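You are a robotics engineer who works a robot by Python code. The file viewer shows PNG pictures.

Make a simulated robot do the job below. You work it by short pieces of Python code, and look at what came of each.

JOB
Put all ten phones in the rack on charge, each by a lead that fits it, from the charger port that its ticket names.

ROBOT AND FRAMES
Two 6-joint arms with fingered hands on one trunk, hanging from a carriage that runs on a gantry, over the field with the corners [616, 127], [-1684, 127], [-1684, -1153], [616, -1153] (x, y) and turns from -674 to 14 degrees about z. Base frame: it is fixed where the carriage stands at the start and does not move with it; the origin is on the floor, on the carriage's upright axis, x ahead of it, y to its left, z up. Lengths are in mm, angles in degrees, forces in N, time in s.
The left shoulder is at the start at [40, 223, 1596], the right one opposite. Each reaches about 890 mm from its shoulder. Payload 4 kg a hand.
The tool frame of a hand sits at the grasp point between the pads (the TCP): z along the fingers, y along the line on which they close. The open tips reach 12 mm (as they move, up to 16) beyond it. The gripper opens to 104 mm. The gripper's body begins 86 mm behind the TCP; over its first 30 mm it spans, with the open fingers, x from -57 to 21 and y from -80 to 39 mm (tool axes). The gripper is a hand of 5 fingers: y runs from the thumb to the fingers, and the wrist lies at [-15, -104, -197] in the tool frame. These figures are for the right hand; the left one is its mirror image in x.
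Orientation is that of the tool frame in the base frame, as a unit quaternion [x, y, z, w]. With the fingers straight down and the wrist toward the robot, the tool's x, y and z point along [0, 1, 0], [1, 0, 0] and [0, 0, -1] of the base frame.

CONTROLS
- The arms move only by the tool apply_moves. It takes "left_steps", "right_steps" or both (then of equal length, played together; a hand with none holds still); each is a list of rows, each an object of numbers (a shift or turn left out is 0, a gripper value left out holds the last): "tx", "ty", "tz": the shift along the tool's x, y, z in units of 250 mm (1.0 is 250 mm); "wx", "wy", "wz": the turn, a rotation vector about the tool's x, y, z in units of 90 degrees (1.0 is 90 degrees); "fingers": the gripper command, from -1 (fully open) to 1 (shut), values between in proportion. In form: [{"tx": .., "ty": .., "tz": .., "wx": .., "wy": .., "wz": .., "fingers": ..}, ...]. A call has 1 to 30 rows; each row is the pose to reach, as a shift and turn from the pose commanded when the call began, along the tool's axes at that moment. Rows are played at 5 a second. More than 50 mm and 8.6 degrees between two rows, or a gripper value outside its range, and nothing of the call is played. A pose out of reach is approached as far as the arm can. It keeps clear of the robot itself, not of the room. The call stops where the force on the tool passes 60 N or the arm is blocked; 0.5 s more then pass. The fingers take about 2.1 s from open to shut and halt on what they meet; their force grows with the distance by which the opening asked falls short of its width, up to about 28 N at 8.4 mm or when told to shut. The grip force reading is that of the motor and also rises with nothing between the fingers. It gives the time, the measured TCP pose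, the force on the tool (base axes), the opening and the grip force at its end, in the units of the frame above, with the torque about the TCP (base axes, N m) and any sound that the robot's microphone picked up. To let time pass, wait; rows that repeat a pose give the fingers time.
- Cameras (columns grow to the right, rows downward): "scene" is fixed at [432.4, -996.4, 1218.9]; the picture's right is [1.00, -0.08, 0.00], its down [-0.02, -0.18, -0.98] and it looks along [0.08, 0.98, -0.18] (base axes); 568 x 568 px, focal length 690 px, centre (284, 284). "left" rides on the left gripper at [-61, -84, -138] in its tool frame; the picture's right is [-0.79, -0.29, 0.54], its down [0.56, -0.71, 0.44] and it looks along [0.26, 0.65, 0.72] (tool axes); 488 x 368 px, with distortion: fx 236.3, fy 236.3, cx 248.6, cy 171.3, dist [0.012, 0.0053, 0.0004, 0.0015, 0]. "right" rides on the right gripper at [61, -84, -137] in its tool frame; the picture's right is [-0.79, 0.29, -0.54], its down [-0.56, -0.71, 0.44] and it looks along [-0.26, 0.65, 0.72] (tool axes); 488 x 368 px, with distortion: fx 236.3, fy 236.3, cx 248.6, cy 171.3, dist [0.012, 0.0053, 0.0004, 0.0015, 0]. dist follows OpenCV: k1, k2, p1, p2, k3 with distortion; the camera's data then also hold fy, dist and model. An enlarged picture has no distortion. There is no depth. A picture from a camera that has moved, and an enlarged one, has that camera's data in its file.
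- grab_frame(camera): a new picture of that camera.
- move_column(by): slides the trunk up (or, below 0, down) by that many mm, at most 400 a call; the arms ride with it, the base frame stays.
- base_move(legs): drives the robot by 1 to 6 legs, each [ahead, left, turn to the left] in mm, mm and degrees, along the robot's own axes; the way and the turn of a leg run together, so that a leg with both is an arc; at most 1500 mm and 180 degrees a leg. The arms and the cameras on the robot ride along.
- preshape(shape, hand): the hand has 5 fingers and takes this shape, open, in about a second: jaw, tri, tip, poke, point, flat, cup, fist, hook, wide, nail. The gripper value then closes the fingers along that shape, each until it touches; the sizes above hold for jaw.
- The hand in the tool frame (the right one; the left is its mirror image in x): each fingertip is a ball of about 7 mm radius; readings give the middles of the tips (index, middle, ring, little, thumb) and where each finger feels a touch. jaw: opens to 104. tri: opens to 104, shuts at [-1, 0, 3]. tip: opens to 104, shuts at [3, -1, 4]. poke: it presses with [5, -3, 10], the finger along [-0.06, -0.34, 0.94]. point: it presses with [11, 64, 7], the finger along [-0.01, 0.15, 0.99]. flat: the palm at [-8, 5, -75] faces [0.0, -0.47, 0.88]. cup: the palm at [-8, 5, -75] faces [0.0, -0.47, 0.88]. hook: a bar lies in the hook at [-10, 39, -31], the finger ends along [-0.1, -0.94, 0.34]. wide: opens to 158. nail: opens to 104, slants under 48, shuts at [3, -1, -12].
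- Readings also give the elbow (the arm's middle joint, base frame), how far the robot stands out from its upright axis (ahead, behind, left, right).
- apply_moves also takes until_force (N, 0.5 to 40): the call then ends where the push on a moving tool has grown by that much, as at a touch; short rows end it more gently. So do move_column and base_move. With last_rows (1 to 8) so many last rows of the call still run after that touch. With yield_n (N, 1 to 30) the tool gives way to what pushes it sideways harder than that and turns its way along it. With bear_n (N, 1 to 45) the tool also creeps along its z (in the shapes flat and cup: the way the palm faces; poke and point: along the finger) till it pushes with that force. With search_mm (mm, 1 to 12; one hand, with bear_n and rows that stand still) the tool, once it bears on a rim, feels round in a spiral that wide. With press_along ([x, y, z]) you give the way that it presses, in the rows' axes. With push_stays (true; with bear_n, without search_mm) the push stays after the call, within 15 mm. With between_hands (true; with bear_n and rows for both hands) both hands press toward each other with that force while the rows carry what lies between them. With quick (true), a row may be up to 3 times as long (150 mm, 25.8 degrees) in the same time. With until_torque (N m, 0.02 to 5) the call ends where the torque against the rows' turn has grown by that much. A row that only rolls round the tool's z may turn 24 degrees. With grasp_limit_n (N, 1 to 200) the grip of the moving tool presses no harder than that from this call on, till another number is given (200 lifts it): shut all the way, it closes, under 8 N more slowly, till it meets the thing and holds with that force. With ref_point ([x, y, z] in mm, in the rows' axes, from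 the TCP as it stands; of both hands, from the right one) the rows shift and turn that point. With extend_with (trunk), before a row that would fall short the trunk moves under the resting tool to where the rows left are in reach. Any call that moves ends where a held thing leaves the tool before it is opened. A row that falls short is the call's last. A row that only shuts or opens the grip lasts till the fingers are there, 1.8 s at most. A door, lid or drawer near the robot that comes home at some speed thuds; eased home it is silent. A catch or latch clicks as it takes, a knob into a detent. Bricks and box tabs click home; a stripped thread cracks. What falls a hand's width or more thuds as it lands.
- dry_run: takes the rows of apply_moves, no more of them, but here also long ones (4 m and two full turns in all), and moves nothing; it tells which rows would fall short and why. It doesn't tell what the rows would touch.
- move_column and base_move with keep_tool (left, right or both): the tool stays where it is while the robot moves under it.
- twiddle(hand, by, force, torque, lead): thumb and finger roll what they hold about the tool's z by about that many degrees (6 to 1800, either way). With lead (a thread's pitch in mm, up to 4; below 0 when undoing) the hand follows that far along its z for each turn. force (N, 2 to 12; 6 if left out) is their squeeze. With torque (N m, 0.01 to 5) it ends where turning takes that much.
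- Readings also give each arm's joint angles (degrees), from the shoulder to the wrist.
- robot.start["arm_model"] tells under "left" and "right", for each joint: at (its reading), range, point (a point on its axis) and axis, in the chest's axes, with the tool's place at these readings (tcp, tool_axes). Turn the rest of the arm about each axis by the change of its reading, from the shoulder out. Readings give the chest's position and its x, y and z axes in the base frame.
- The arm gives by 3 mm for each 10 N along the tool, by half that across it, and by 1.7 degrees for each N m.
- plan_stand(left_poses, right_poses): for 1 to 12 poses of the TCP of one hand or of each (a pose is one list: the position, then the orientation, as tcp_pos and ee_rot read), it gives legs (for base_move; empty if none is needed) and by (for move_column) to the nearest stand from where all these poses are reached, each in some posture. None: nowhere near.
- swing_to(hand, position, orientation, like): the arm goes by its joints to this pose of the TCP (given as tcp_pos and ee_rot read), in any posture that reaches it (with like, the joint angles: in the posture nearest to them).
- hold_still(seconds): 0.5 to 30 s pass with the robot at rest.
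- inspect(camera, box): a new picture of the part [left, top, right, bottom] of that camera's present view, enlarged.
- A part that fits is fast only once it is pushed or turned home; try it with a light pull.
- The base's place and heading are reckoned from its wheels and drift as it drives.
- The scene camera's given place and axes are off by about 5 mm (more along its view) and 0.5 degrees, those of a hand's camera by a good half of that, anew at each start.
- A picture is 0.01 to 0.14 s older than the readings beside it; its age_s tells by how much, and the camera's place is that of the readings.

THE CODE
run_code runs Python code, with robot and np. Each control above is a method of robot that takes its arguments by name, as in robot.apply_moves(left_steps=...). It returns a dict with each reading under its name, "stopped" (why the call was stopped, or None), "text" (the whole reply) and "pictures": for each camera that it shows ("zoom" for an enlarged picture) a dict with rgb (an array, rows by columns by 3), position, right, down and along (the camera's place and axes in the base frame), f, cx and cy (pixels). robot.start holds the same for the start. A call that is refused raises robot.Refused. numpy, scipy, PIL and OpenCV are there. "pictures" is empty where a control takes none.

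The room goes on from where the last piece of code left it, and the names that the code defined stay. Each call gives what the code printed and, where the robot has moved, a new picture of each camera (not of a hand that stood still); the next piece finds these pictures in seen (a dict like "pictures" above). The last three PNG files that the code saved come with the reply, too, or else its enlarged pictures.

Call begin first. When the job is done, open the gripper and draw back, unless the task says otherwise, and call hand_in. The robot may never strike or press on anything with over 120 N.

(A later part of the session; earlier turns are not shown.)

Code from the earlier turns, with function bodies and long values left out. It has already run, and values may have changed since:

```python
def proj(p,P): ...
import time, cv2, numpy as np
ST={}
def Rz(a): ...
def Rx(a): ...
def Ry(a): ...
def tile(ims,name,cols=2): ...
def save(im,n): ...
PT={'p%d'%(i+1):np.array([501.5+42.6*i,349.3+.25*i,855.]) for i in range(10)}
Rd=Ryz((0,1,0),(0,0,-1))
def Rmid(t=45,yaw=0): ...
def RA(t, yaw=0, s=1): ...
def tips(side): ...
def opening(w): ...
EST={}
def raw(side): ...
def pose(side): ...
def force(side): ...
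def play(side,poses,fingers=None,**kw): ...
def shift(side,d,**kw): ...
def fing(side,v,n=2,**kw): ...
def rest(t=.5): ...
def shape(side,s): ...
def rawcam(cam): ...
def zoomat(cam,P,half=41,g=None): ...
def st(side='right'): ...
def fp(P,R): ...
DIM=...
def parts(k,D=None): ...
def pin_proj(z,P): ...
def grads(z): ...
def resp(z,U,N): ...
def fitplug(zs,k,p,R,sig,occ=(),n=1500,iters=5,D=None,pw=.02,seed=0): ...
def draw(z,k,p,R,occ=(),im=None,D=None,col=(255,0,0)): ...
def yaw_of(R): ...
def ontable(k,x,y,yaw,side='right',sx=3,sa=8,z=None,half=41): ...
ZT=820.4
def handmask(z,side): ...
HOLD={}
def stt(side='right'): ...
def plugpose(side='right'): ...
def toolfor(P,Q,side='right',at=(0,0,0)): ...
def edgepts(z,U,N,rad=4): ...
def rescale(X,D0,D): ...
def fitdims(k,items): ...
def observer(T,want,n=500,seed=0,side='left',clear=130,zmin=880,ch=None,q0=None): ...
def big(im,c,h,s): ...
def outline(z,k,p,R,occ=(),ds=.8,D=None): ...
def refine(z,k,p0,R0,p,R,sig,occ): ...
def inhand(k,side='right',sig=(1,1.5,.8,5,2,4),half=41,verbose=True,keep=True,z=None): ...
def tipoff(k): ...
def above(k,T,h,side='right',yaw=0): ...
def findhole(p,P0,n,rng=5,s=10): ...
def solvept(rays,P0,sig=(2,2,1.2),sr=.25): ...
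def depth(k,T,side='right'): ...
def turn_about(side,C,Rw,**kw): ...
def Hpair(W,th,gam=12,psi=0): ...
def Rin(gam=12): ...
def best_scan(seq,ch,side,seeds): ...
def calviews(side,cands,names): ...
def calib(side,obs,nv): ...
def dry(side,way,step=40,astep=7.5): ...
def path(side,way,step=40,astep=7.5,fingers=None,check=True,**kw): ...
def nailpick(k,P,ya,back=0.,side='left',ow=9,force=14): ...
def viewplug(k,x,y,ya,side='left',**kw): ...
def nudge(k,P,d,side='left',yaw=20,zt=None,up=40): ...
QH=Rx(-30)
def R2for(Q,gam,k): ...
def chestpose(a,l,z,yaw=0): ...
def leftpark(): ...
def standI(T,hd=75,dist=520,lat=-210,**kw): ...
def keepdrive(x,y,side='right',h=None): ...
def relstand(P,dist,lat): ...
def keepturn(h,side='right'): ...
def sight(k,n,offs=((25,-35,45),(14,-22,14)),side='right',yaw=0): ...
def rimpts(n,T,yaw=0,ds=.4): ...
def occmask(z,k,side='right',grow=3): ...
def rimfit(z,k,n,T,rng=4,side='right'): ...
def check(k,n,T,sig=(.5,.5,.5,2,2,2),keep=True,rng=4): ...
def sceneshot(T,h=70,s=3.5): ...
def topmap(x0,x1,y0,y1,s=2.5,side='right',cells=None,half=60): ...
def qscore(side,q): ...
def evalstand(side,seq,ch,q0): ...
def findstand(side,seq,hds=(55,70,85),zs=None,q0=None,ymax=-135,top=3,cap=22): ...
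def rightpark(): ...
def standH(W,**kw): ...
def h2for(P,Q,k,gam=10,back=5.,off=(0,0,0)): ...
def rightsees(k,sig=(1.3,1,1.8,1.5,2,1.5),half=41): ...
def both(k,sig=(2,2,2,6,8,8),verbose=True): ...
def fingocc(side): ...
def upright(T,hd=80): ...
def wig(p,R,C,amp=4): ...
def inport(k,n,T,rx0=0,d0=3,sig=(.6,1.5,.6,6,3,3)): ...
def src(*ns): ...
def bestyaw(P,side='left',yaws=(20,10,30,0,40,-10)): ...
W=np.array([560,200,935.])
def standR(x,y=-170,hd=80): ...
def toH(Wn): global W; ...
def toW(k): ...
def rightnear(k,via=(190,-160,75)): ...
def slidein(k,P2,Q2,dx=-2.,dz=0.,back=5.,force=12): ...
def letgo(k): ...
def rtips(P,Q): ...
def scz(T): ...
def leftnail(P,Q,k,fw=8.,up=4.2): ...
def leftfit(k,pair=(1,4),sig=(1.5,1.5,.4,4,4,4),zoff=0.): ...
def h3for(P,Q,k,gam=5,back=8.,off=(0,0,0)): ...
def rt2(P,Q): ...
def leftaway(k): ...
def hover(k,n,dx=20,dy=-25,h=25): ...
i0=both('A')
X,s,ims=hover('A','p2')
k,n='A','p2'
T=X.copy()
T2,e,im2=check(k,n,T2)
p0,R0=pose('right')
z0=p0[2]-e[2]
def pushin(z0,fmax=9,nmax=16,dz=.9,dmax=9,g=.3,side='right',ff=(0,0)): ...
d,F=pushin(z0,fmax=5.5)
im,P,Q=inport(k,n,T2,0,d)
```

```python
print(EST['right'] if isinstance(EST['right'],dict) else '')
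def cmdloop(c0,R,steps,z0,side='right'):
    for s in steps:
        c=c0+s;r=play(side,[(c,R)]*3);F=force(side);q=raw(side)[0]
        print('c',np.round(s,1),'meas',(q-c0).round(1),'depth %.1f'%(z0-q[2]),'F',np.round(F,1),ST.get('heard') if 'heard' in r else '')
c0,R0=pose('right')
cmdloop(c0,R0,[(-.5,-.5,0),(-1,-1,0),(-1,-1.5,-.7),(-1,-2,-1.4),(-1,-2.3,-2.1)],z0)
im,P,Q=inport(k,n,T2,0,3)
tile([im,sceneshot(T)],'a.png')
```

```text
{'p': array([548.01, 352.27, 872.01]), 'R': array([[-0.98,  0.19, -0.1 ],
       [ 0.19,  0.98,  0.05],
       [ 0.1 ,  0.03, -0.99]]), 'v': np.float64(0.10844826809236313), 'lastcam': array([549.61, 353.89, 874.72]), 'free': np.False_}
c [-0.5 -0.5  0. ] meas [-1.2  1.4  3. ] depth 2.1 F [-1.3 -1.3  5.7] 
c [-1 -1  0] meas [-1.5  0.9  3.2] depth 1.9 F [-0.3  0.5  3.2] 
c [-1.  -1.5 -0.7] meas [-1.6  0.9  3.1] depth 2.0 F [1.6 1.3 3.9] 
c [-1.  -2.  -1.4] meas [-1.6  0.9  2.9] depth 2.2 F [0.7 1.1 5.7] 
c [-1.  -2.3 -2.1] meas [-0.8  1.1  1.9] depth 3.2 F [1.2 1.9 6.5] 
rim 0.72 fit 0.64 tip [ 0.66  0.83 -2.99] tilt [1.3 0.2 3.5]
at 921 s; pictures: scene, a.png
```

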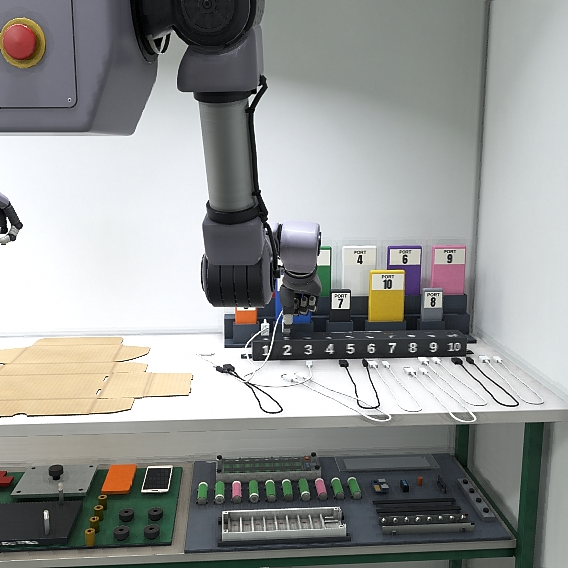

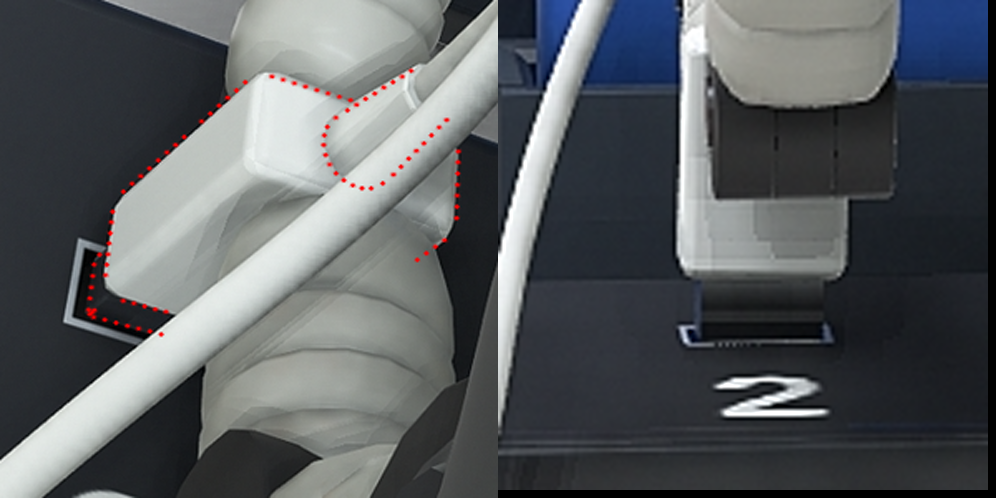

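```python
for j in range(10):
    s=np.array([-.8,-1.3-.15*j,-3.1-j]);cmdloop(c0,R0,[s],z0)
    if force('right')[2]>11: break
stt('right')
im,P,Q=inport(k,n,T2,0,5,sig=(.6,1,2,4,3,3))
tile([im,sceneshot(T)],'a.png')
```

```text
c [-0.8 -1.3 -3.1] meas [-1.1  0.5  1.9] depth 3.2 F [-0.2 -0.8  7.6] 
c [-0.8 -1.4 -4.1] meas [-1.2  0.5  1.6] depth 3.5 F [-0.7 -1.1  8.5] 
c [-0.8 -1.6 -5.1] meas [-1.   0.5  1.4] depth 3.7 F [-0.3  0.   9.6] 
c [-0.8 -1.8 -6.1] meas [-0.6  1.3  0.8] depth 4.3 F [-0.4 -1.9 10.6] 
c [-0.8 -1.9 -7.1] meas [-0.6  1.1  0.4] depth 4.7 F [-0.2 -0.2 11. ] 
c [-0.8 -2.  -8.1] meas [-0.7  1.4 -2.1] depth 7.2 F [ 0.  -0.9  9. ] 
c [-0.8 -2.2 -9.1] meas [-0.7  1.4 -2.5] depth 7.6 F [-1.  -1.6 10.3] 
c [ -0.8  -2.4 -10.1] meas [-0.1 -0.1 -3.1] depth 8.2 F [ 0.5 -1.4 12.8] 
F [0.5, -1.4, 12.8] w 4.0 gf 28.4 touch i---t tipz [875.9, 875.9]
rim 0.20 fit 0.58 tip [-0.15 -1.18 -4.69] tilt [-0.5  2.1  3.6]
at 926 s; pictures: scene, right, a.png
```

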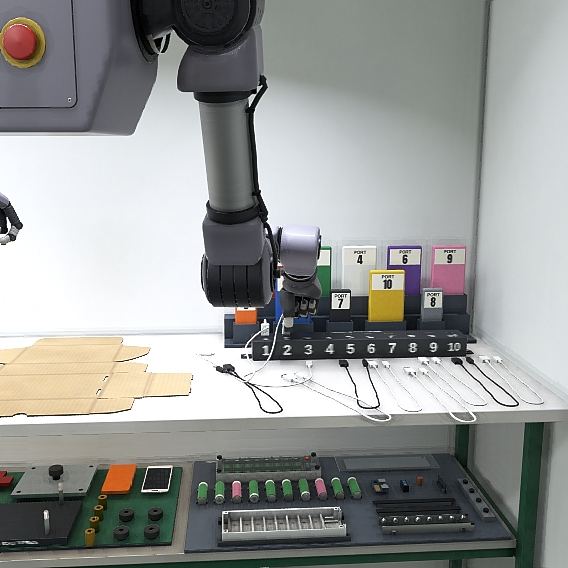

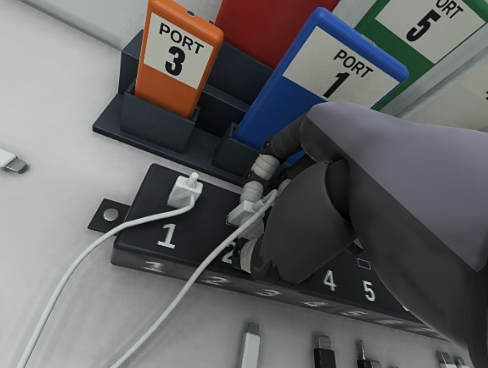

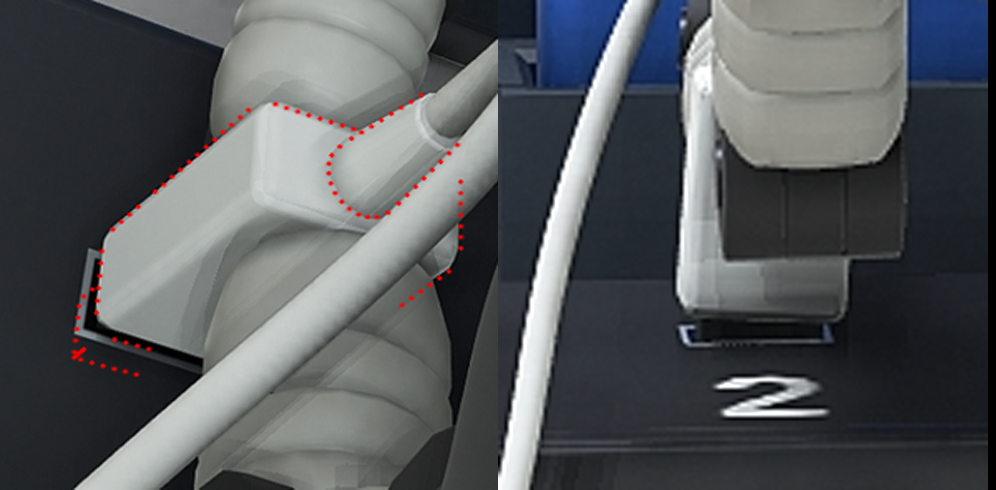

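```python
for j in range(9):
    s=np.array([-1,-2.8-.2*j,-11.1-j]);r=play('right',[(c0+s,R0)]*3);F=force('right');print(s,'depth %.1f'%(z0-raw('right')[0][2]),F.round(1),r.get('heard'))
    if F[2]>19 or r.get('heard'): break
stt('right')
z=zoomat('right',T+[0,0,12])
tile([big(z['rgb'],proj(z,T+[0,0,10]),150,1.66),sceneshot(T)],'a.png')
```

```text
[ -1.   -2.8 -11.1] depth 8.2 [ 0.5 -0.4 12.3] None
[ -1.   -3.  -12.1] depth 9.2 [-0.5 -0.8 12.9] None
   >> heard: snap
[ -1.   -3.2 -13.1] depth 11.0 [-0.3  0.3 13.5] snap
F [-0.3, 0.3, 13.5] w 4.2 gf 28.2 touch i---t tipz [872.9, 872.9]
at 928 s; pictures: scene, a.png
```

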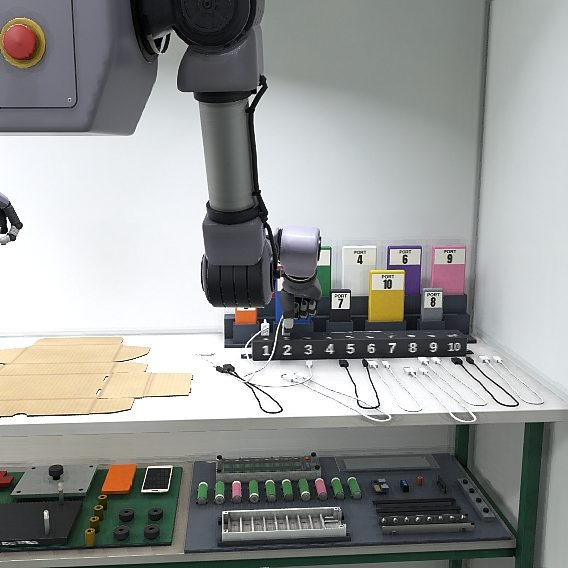

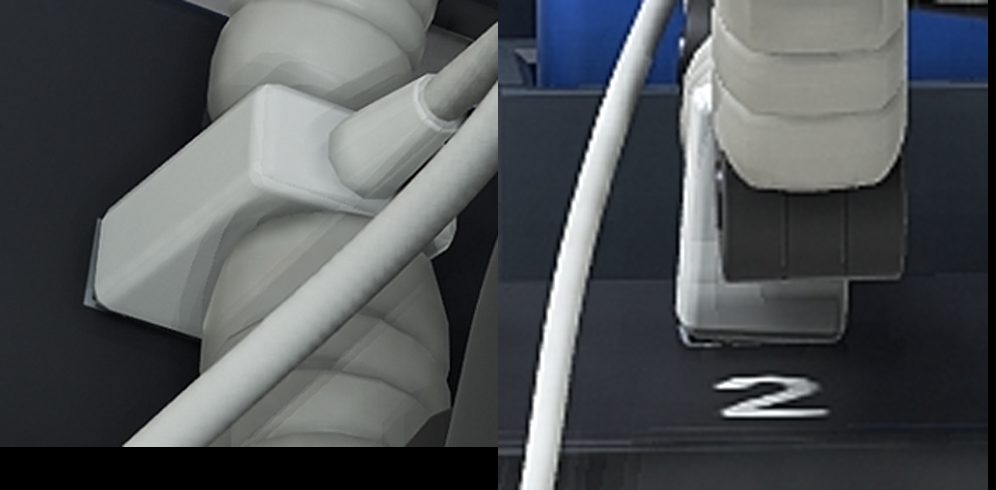

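```python
def release(k):
    p,R=raw('right');F=force('right');c,Rc=pose('right')
    path('right',[(p+[0,0,-.3],Rc)],step=1.5);stt('right')
    fing('right',opening(22),n=4)
    shift('right',[12,0,8],step=6);shift('right',[25,0,15],step=10);shift('right',[0,-20,40]);stt('right')
release('A')
path('right',[(np.array([600,230,990.]),Rd)]);rest()
im=topmap(340,760,40,400,2.2,'right')
save(im,'a.png');save(zoomat('scene',np.array([540,300,860]),90)['rgb'],'b.png')
```

```text
F [1.1, -3.1, 4.5] w 3.6 gf 27.9 touch i---t tipz [879.8, 879.8]
F [-0.3, -1.0, 0.0] w 23.5 gf 0.1 touch None tipz [941.8, 941.1]
at 937 s; pictures: scene, right, a.png, b.png
```

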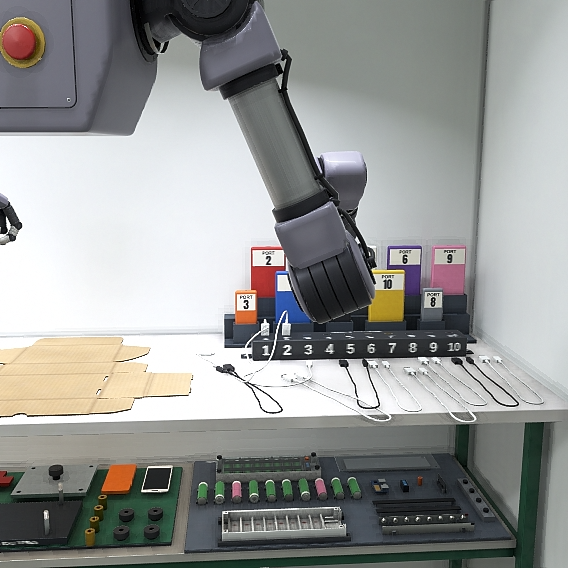

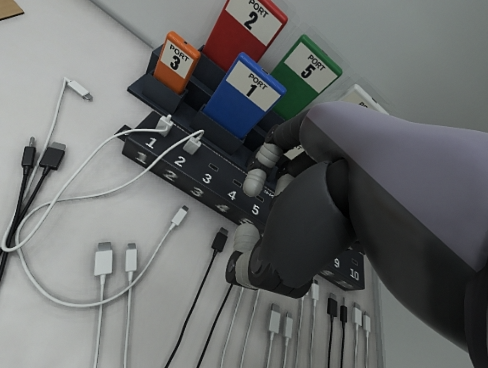

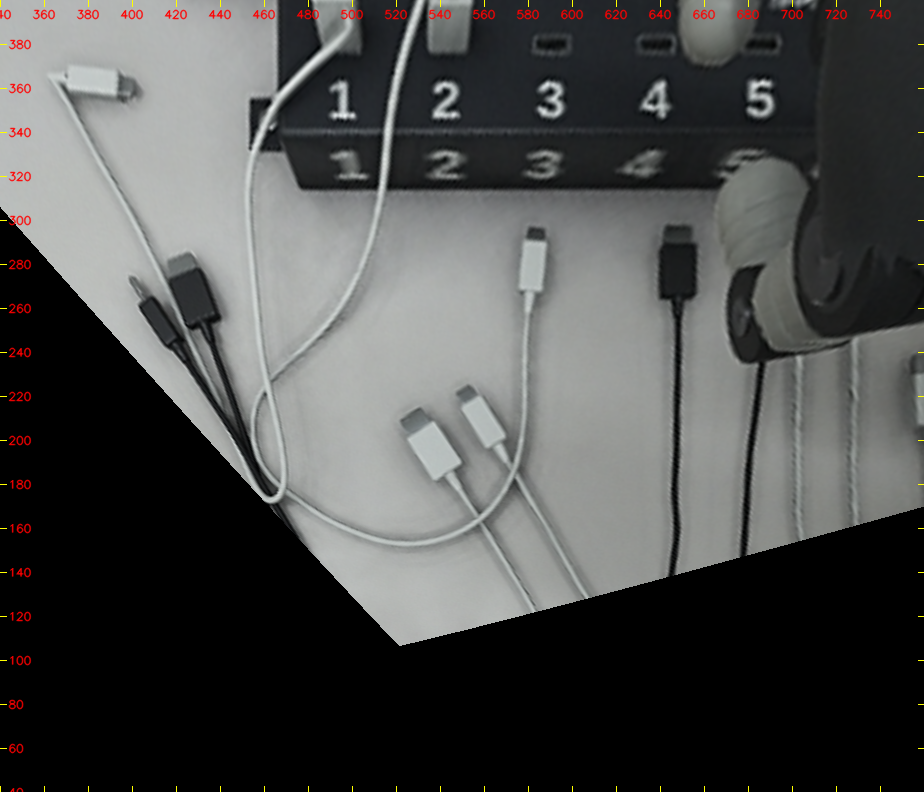

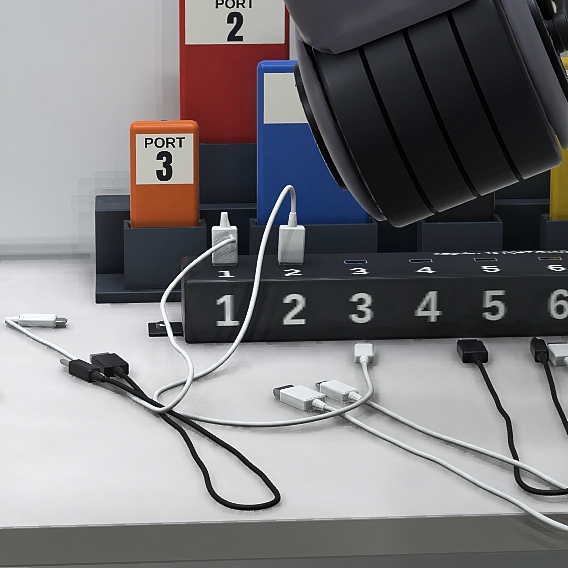

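```python
def toH(Wn):
    global W; W=np.array(Wn,float)
    p,R=pose('right');path('right',[(p+[0,-40 if p[1]>150 else 0,max(0,980-p[2])],R)])
    rightpark();standH(W)
    if ST['right_shape']!='nail': shape('right','nail')
    fing('right',opening(18))
def sweep(pts,side='left',yaw=20,z=8.0,up=45):
    if ST[side+'_shape']!='point': shape(side,'point');fing(side,-1)
    I=np.array([11.,63.3,.3])*([1,1,1] if side=='right' else [-1,1,1]);R=RA(0,yaw);f=lambda X,h:(np.array([X[0],X[1],h],float)-R@I,R)
    p,R0=pose(side);path(side,[f(pts[0],max(ZT+up,(p+R0@I)[2])),f(pts[0],ZT+16)])
    r=path(side,[f(pts[0],ZT+z)],step=1.5,until_force=1.5);stt(side)
    r=path(side,[f(q,ZT+z) for q in pts[1:]],step=4,until_force=4);stt(side);print(r['stopped'])
    shift(side,[0,0,up])
toH((450,230,935))
sweep([(397,340),(397,362),(392,380),(381,394),(368,402)])
im=topmap(300,500,240,440,3.5,'left',cells=[(370,380)]);save(im,'a.png')
```

```text
F [0.0, -0.6, -0.1] w 0.0 gf 0.0 touch None tipz [828.9, 855.7]
F [0.1, 1.3, -0.4] w 0.0 gf 0.1 touch None tipz [828.3, 855.0]
None
at 955 s; pictures: scene, right, left, a.png
```

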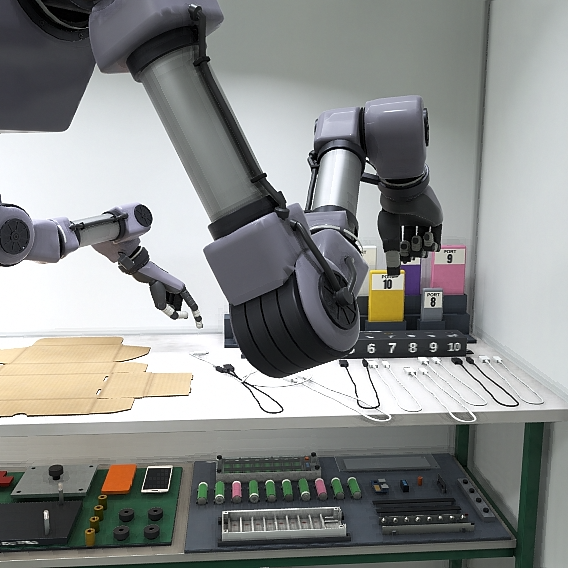

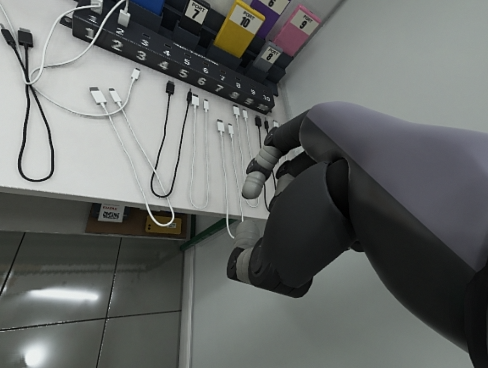

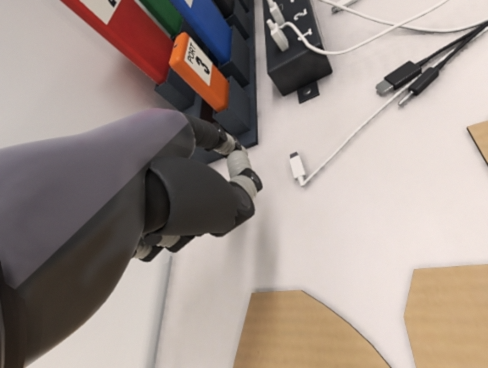

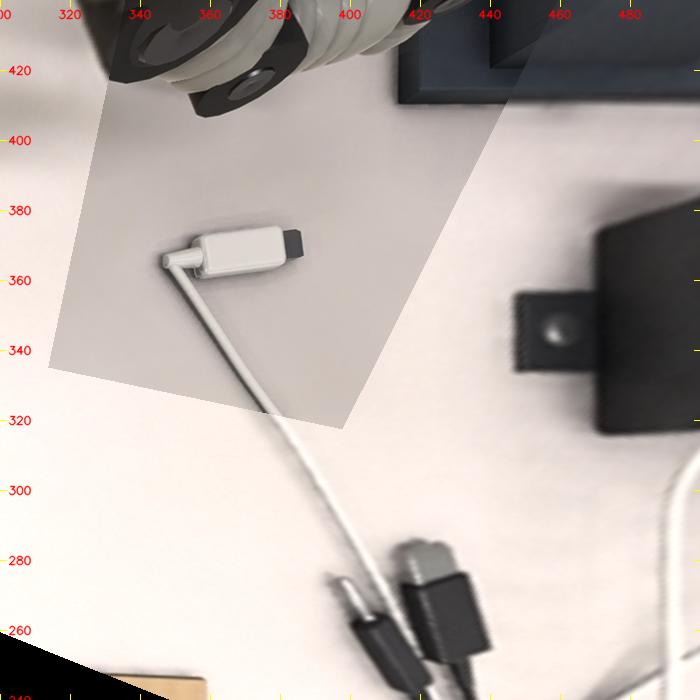

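```python
def arc(piv,th0,th1,r=27,o=12):
    ths=np.radians(np.linspace(th0,th1,6));sg=np.sign(th1-th0);pts=[np.array(piv)+r*np.array([np.cos(t),np.sin(t)])+sg*o*np.array([np.sin(t),-np.cos(t)]) for t in ths]
    t=ths[0];return [pts[0]+sg*6*np.array([np.sin(t),-np.cos(t)])]+pts
sweep(arc((347,365),8,100))
shift('left',[10,30,0])
im=topmap(280,480,260,460,3.5,'left',cells=[(355,385)]);save(im,'a.png')
```

```text
F [0.5, 0.0, 0.6] w 0.0 gf 0.0 touch None tipz [828.9, 855.6]
F [-0.6, 0.3, 0.2] w 0.0 gf 0.0 touch None tipz [828.5, 855.2]
None
at 964 s; pictures: scene, left, a.png
```

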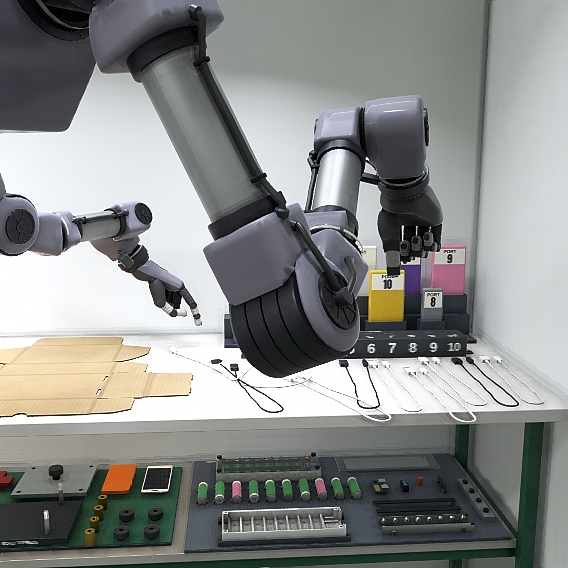

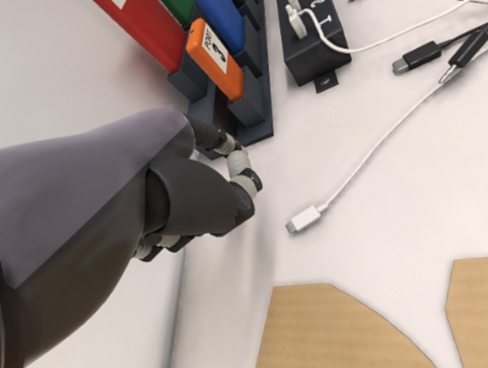

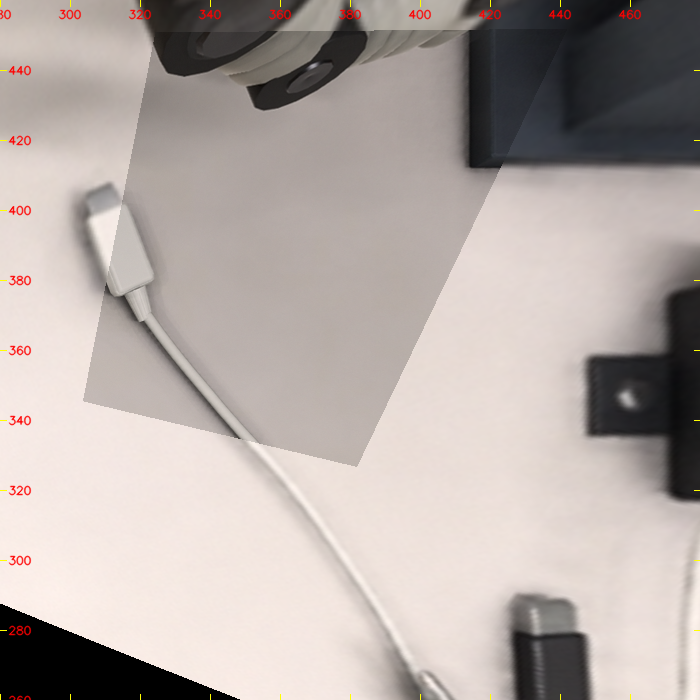

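```python
pC,ya,im=viewplug('C',314,389,20,sx=4,sa=10)
im2=topmap(230,400,310,460,3,'left')
tile([im,im2],'a.png')
```

```text
C [314.16 389.56 823.65] 21.3 0.01
at 972 s; pictures: scene, left, a.png
```

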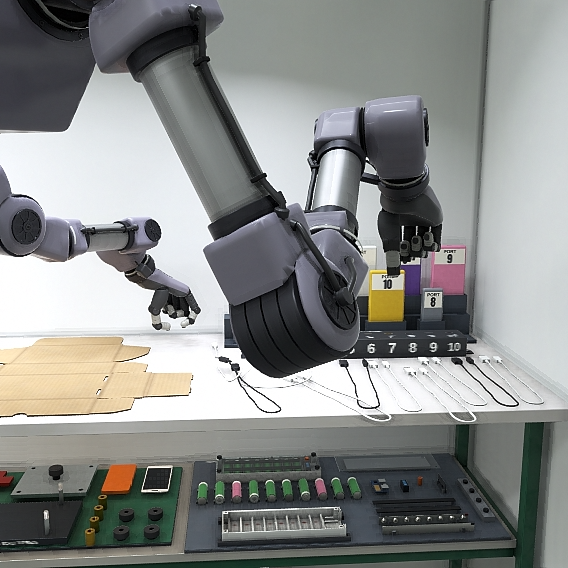

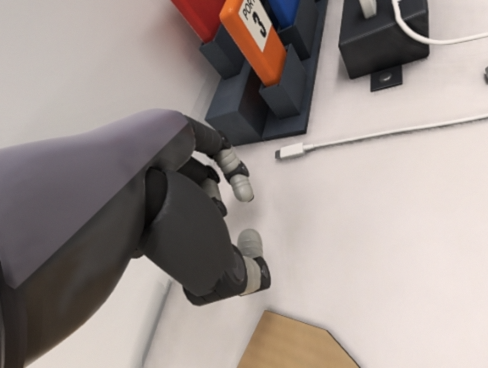

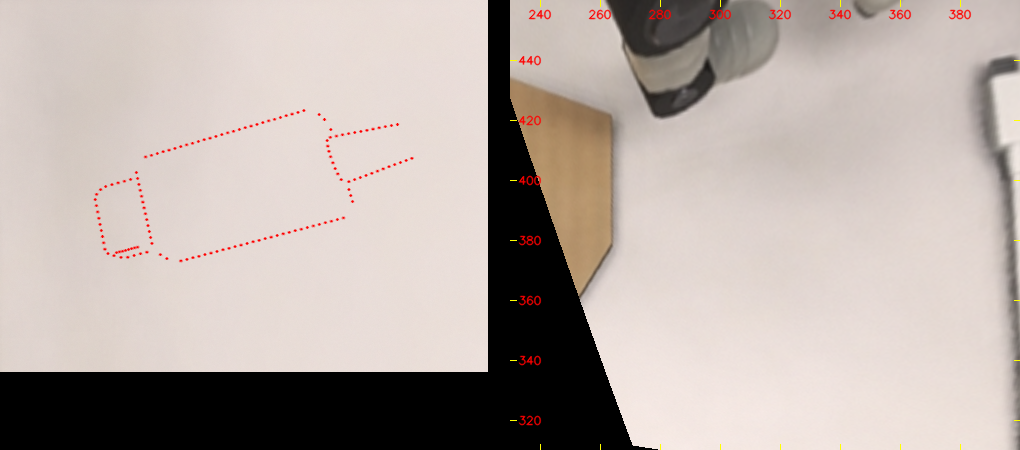

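```python
shift('left',[40,-30,30])
i1=topmap(330,540,150,460,2,'left');rest(3)
i2=topmap(330,540,150,460,2,'left')
tile([i1,i2],'a.png')
```

```text
at 979 s; pictures: scene, left, a.png
```

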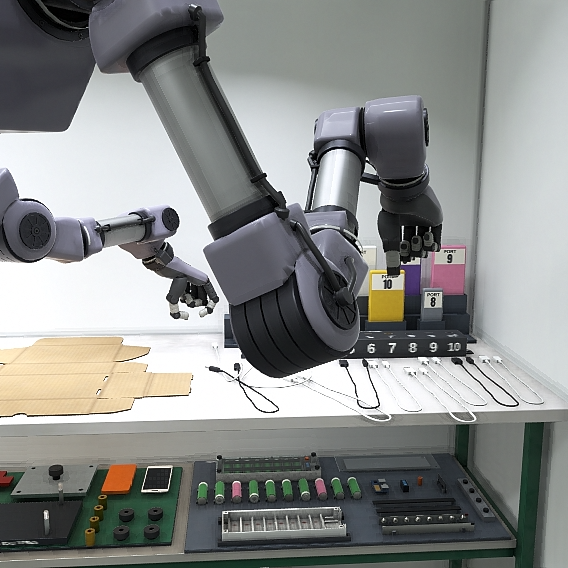

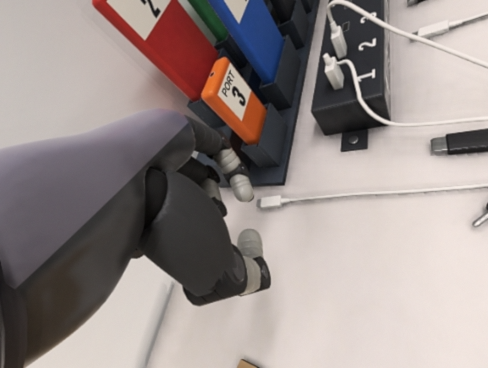

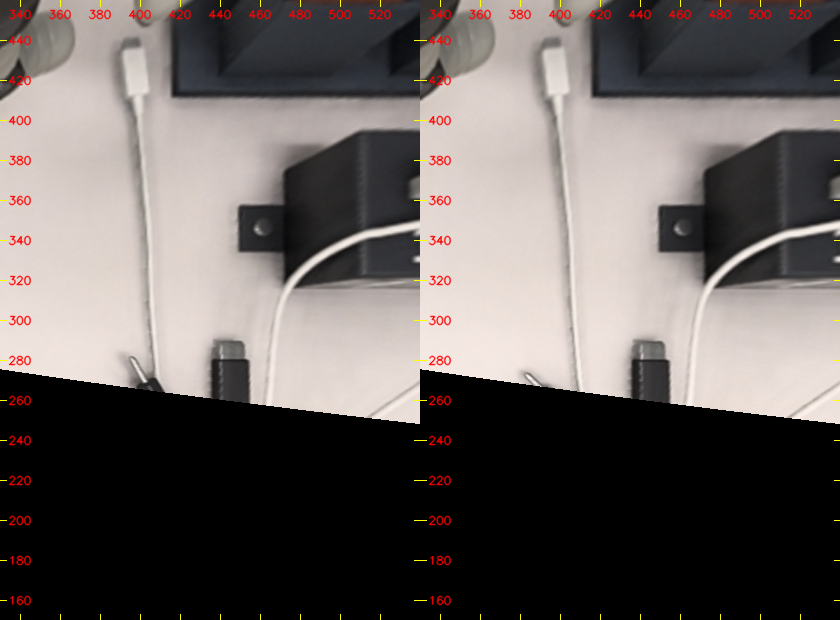

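```python
nudge('C',(398,423),(-36,-14),yaw=20)
pC,ya,im=viewplug('C',362,409,8,sx=5,sa=12)
im2=topmap(280,460,310,460,2.4,'left')
tile([im,im2],'a.png')
```

```text
F [-0.8, 0.1, 1.1] w 0.1 gf 0.1 touch i---- tipz [833.0, 859.4]
F [1.2, 0.8, 2.0] w 0.1 gf 0.0 touch i---- tipz [832.6, 858.8]
Traceback (most recent call last):
  File "code147", line 2, in <module>
    pC,ya,im=viewplug('C',362,409,8,sx=5,sa=12)
             ~~~~~~~~^^^^^^^^^^^^^^^^^^^^^^^^^^
  File "code62", line 23, in viewplug
    path(side,[tpn(np.array([x,y,ZT+50])+Rz(ya)@[14,30,0],RA(0,ya),DIM[k]['w'],side)]);rest()
    ~~~~^^^^^^^^^^^^^^^^^^^^^^^^^^^^^^^^^^^^^^^^^^^^^^^^^^^^^^^^^^^^^^^^^^^^^^^^^^^^^^
  File "code61", line 6, in path
    if 'every row is in reach' not in r['text']: raise RuntimeError('dry: '+r['text'].split('\n')[0][:200])
                                                 ^^^^^^^^^^^^^^^^^^^^^^^^^^^^^^^^^^^^^^^^^^^^^^^^^^^^^^^^^^
RuntimeError: dry: left hand would fall short: row 3 (row 3: the arm is stretched; short by 11.0 mm and 0.0 degrees; the last pose is in reach with the trunk moved by -150.0 mm; with extend_with the robot looks for a pl
at 992 s; pictures: scene, left
```

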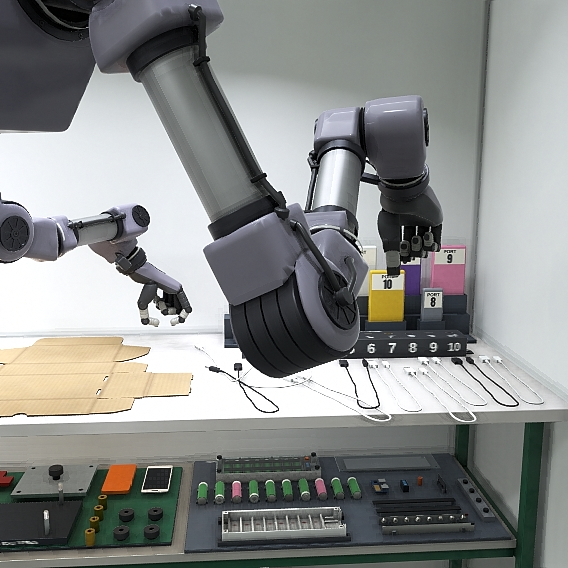

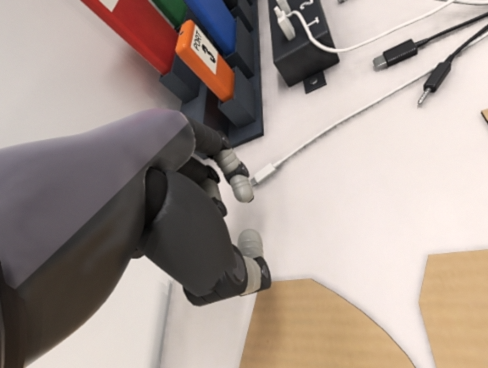

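```python
keepdrive(150,-195,'left')
pC,ya,im=viewplug('C',362,410,12,sx=5,sa=12)
im2=topmap(280,460,310,460,2.4,'left')
tile([im,im2],'a.png')
```

```text
C [364.99 412.27 823.65] 22.4 0.65
at 997 s; pictures: scene, right, left, a.png
```

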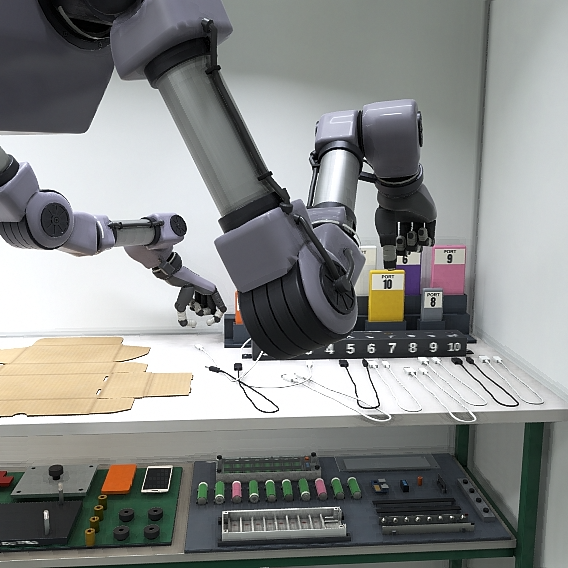

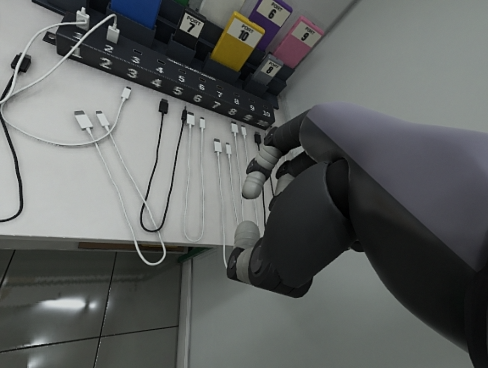

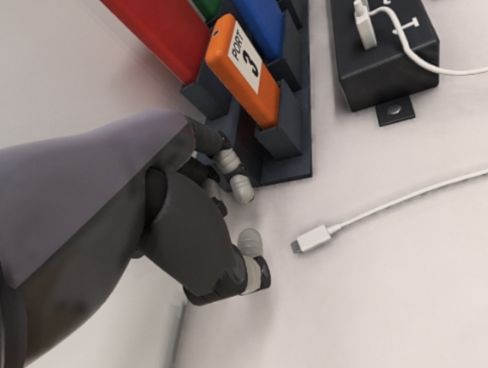

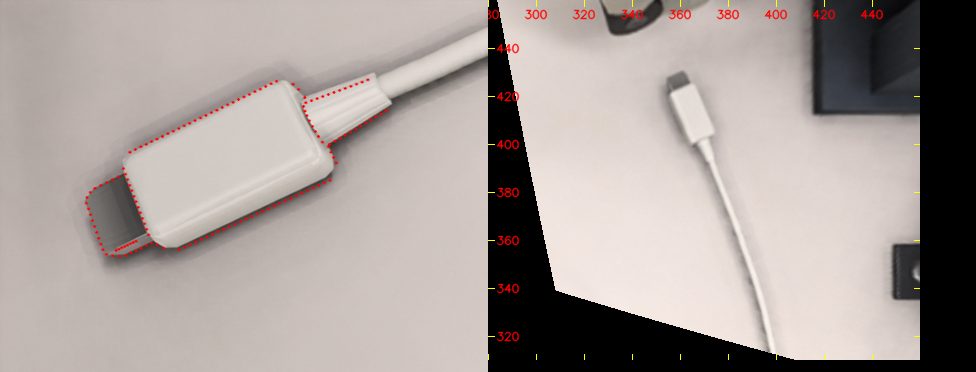

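```python
nailpick('C',pC,ya,back=-7.5)
P,Q=plugpose('left')
path('left',[toolfor(P+[-10,-20,30],Q,'left'),toolfor(np.array([300,310,895.]),Rz(30),'left'),toolfor(np.array([300,240,950.]),Rz(30)@Rx(-10),'left')],step=15);rest();stt('left')
z,im=inhand('C','left')
tile([im,zoomat('scene',np.array([420,250,870]),80)['rgb']],'a.png')
```

```text
F [-0.3, -0.6, 1.0] w 21.2 gf 0.1 touch ----t tipz [828.9, 828.6]
F [-0.3, -0.5, 4.1] w 8.2 gf 4.8 touch i---t tipz [827.0, 827.7]
F [-0.6, -0.2, -0.1] w 6.4 gf 13.9 touch i---t tipz [841.4, 841.4]
Traceback (most recent call last):
  File "code149", line 3, in <module>
    path('left',[toolfor(P+[-10,-20,30],Q,'left'),toolfor(np.array([300,310,895.]),Rz(30),'left'),toolfor(np.array([300,240,950.]),Rz(30)@Rx(-10),'left')],step=15);rest();stt('left')
    ~~~~^^^^^^^^^^^^^^^^^^^^^^^^^^^^^^^^^^^^^^^^^^^^^^^^^^^^^^^^^^^^^^^^^^^^^^^^^^^^^^^^^^^^^^^^^^^^^^^^^^^^^^^^^^^^^^^^^^^^^^^^^^^^^^^^^^^^^^^^^^^^^^^^^^^^^^^^^^^
  File "code61", line 6, in path
    if 'every row is in reach' not in r['text']: raise RuntimeError('dry: '+r['text'].split('\n')[0][:200])
                                                 ^^^^^^^^^^^^^^^^^^^^^^^^^^^^^^^^^^^^^^^^^^^^^^^^^^^^^^^^^^
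RuntimeError: dry: left hand would fall short: row 4, 5, 6, 7 (row 4: the arm would meet the robot's body; short by 12.0 mm and 1.0 degrees; the last pose is in reach with the trunk moved by 50.0 mm; with extend_with th
at 1004 s; pictures: scene, left
```

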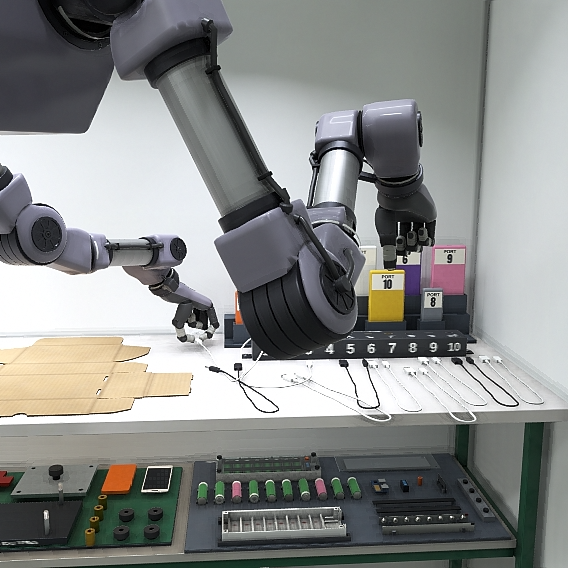

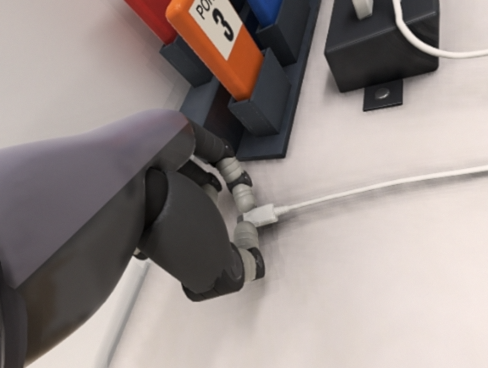

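```python
path('left',[toolfor(P+[-10,-20,25],Q,'left'),toolfor(np.array([330,360,875.]),Rz(22),'left')],step=15)
keepdrive(142,-280,'left')
path('left',[toolfor(np.array([300,310,900.]),Rz(20),'left'),toolfor(np.array([305,250,950.]),Rz(15)@Rx(-25),'left')],step=15);rest();stt('left')
z,im=inhand('C','left')
tile([im,zoomat('scene',np.array([420,250,870]),80)['rgb']],'a.png')
```

```text
F [0.5, -0.5, -0.2] w 4.0 gf 14.1 touch i---t tipz [952.3, 950.4]
fit 0.38 moved [ 0.76 -1.93 -1.27 -0.93  1.94  2.49] sd [0.3 0.3 0.6 0.7 1.9 0.5] tips in plug [10.2  6.4  6.3] [-9.8  9.4  4.6]
at 1014 s; pictures: scene, right, left, a.png
```

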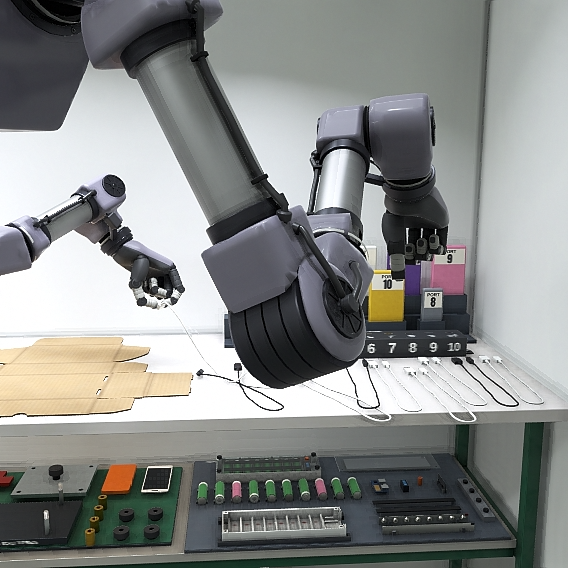

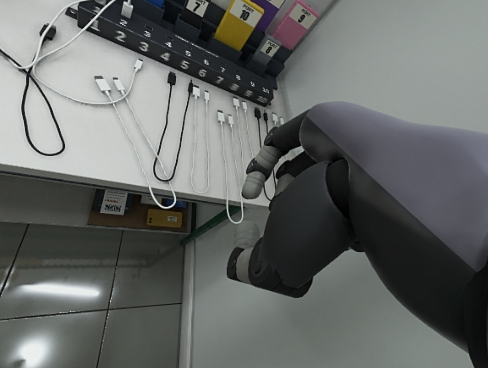

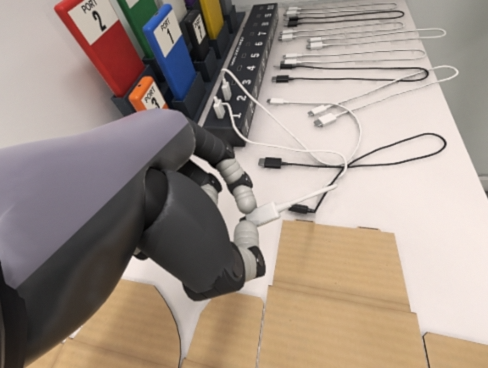

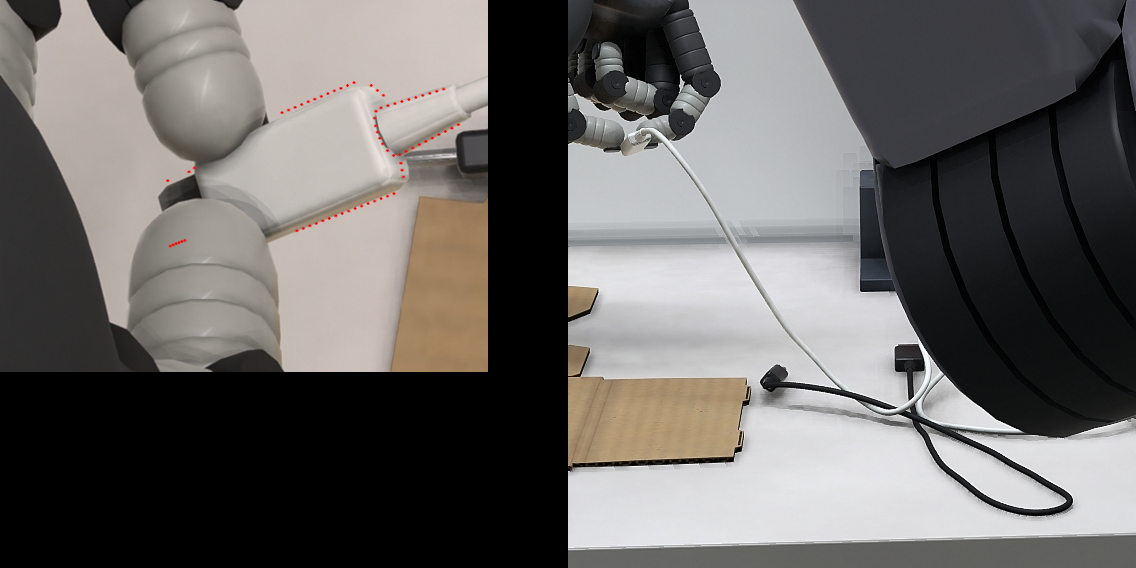

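```python
print(ST['left_fingertips'][0],ST['left_fingertips'][4])
P,Q=plugpose('left');z=zoomat('left',P+Q@[0,4,0]);handmask(z,'left');occ=fingocc('left');ims=[]
i,t=tips('left');m=(i+t)/2
for ro in(-50,-25,0,25,50):
    Q0=Q@Ry(ro);P0=m+Q@[0,-7.5,-3]
    P1,Q1,s,d=fitplug([z],'C',P0,Q0,(1.5,2,1.5,6,10,6),occ,n=2500);print(ro,round(s,2),d,(Q1.T@(i-P1)).round(1),(Q1.T@(t-P1)).round(1));ims.append(draw(z,'C',P1,Q1,occ))
tile(ims+[zoomat('scene',P,48)['rgb'][100:468,40:528]],'a.png',3)
```

```text
[-7.8, 7.0, -12.7] [-0.7, -12.0, -12.4]
-50 0.56 [-1.71 -1.11  0.04  0.47 14.14  0.33] [12.1  7.  -2.4] [-5.1 10.2  7.9]
-25 0.56 [-1.68 -0.84 -1.63 -0.65 -1.62  0.98] [12.5  6.6  0.6] [-6.1  9.9  8.1]
0 0.5 [-0.94 -1.2  -1.59  1.17  9.3   1.22] [10.1  7.1  7. ] [-9.3 10.5  2. ]
25 0.54 [-0.63 -0.98 -1.89 -0.97 -6.02  0.96] [9.1 6.6 8.8] [-9.1 10.2  0.8]
50 0.44 [-0.5  -1.11 -1.39  0.76 -3.74  1.77] [ 4.9  7.1 11.1] [-7.6 10.3 -4.5]
at 1014 s; pictures: a.png
```

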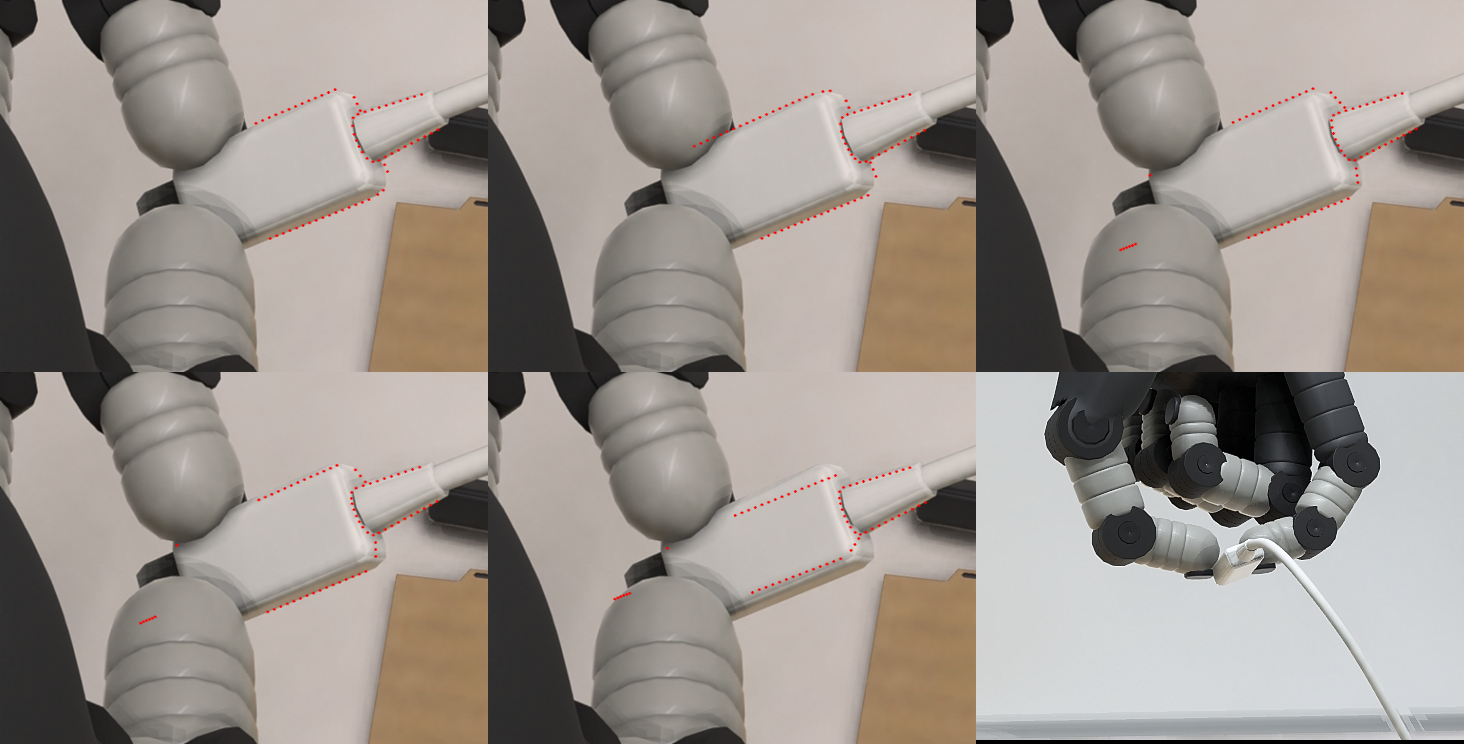

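```python
P1,Q1,s,d=fitplug([z],'C',m+Q@[0,-8,-4],Q@Ry(-28),(1.5,2,1,4,3,4),occ,n=2500)
p,R=pose('left');HOLD['left']=(R.T@(P1-p),R.T@Q1)
fing('left',1,n=2,grasp_limit_n=10)
W=np.array([450,205,950.])
path('left',[toolfor(W,QH@Ry(-24),'left')],step=20);rest();stt('left')
def rightnear(k,via=(190,-160,75),sig=(1.5,1,2,3,5,3)):
    P,Q=plugpose('left')
    path('right',[(W+via,Rz(-15)@Rmid(35)),h3for(P,Q,k,off=(45,-45,0)),h3for(P,Q,k,off=(40,-14,0))]);rest()
    return rightsees(k,sig)
P2,Q2,i2=rightnear('C',sig=(2,2,2,5,8,5))
print([(Q2.T@(t-P2)).round(1) for t in tips('left')]);save(i2,'a.png')
```

```text
F [-0.8, 0.1, -0.2] w 3.4 gf 9.4 touch i---t tipz [949.3, 949.1]
R sees 0.44 [ 0.83  1.83 -2.38  2.49  5.51 -0.28]
[array([10.2,  5.8,  2. ]), array([-7.9,  9.2, 10.1])]
at 1020 s; pictures: scene, right, left, a.png
```

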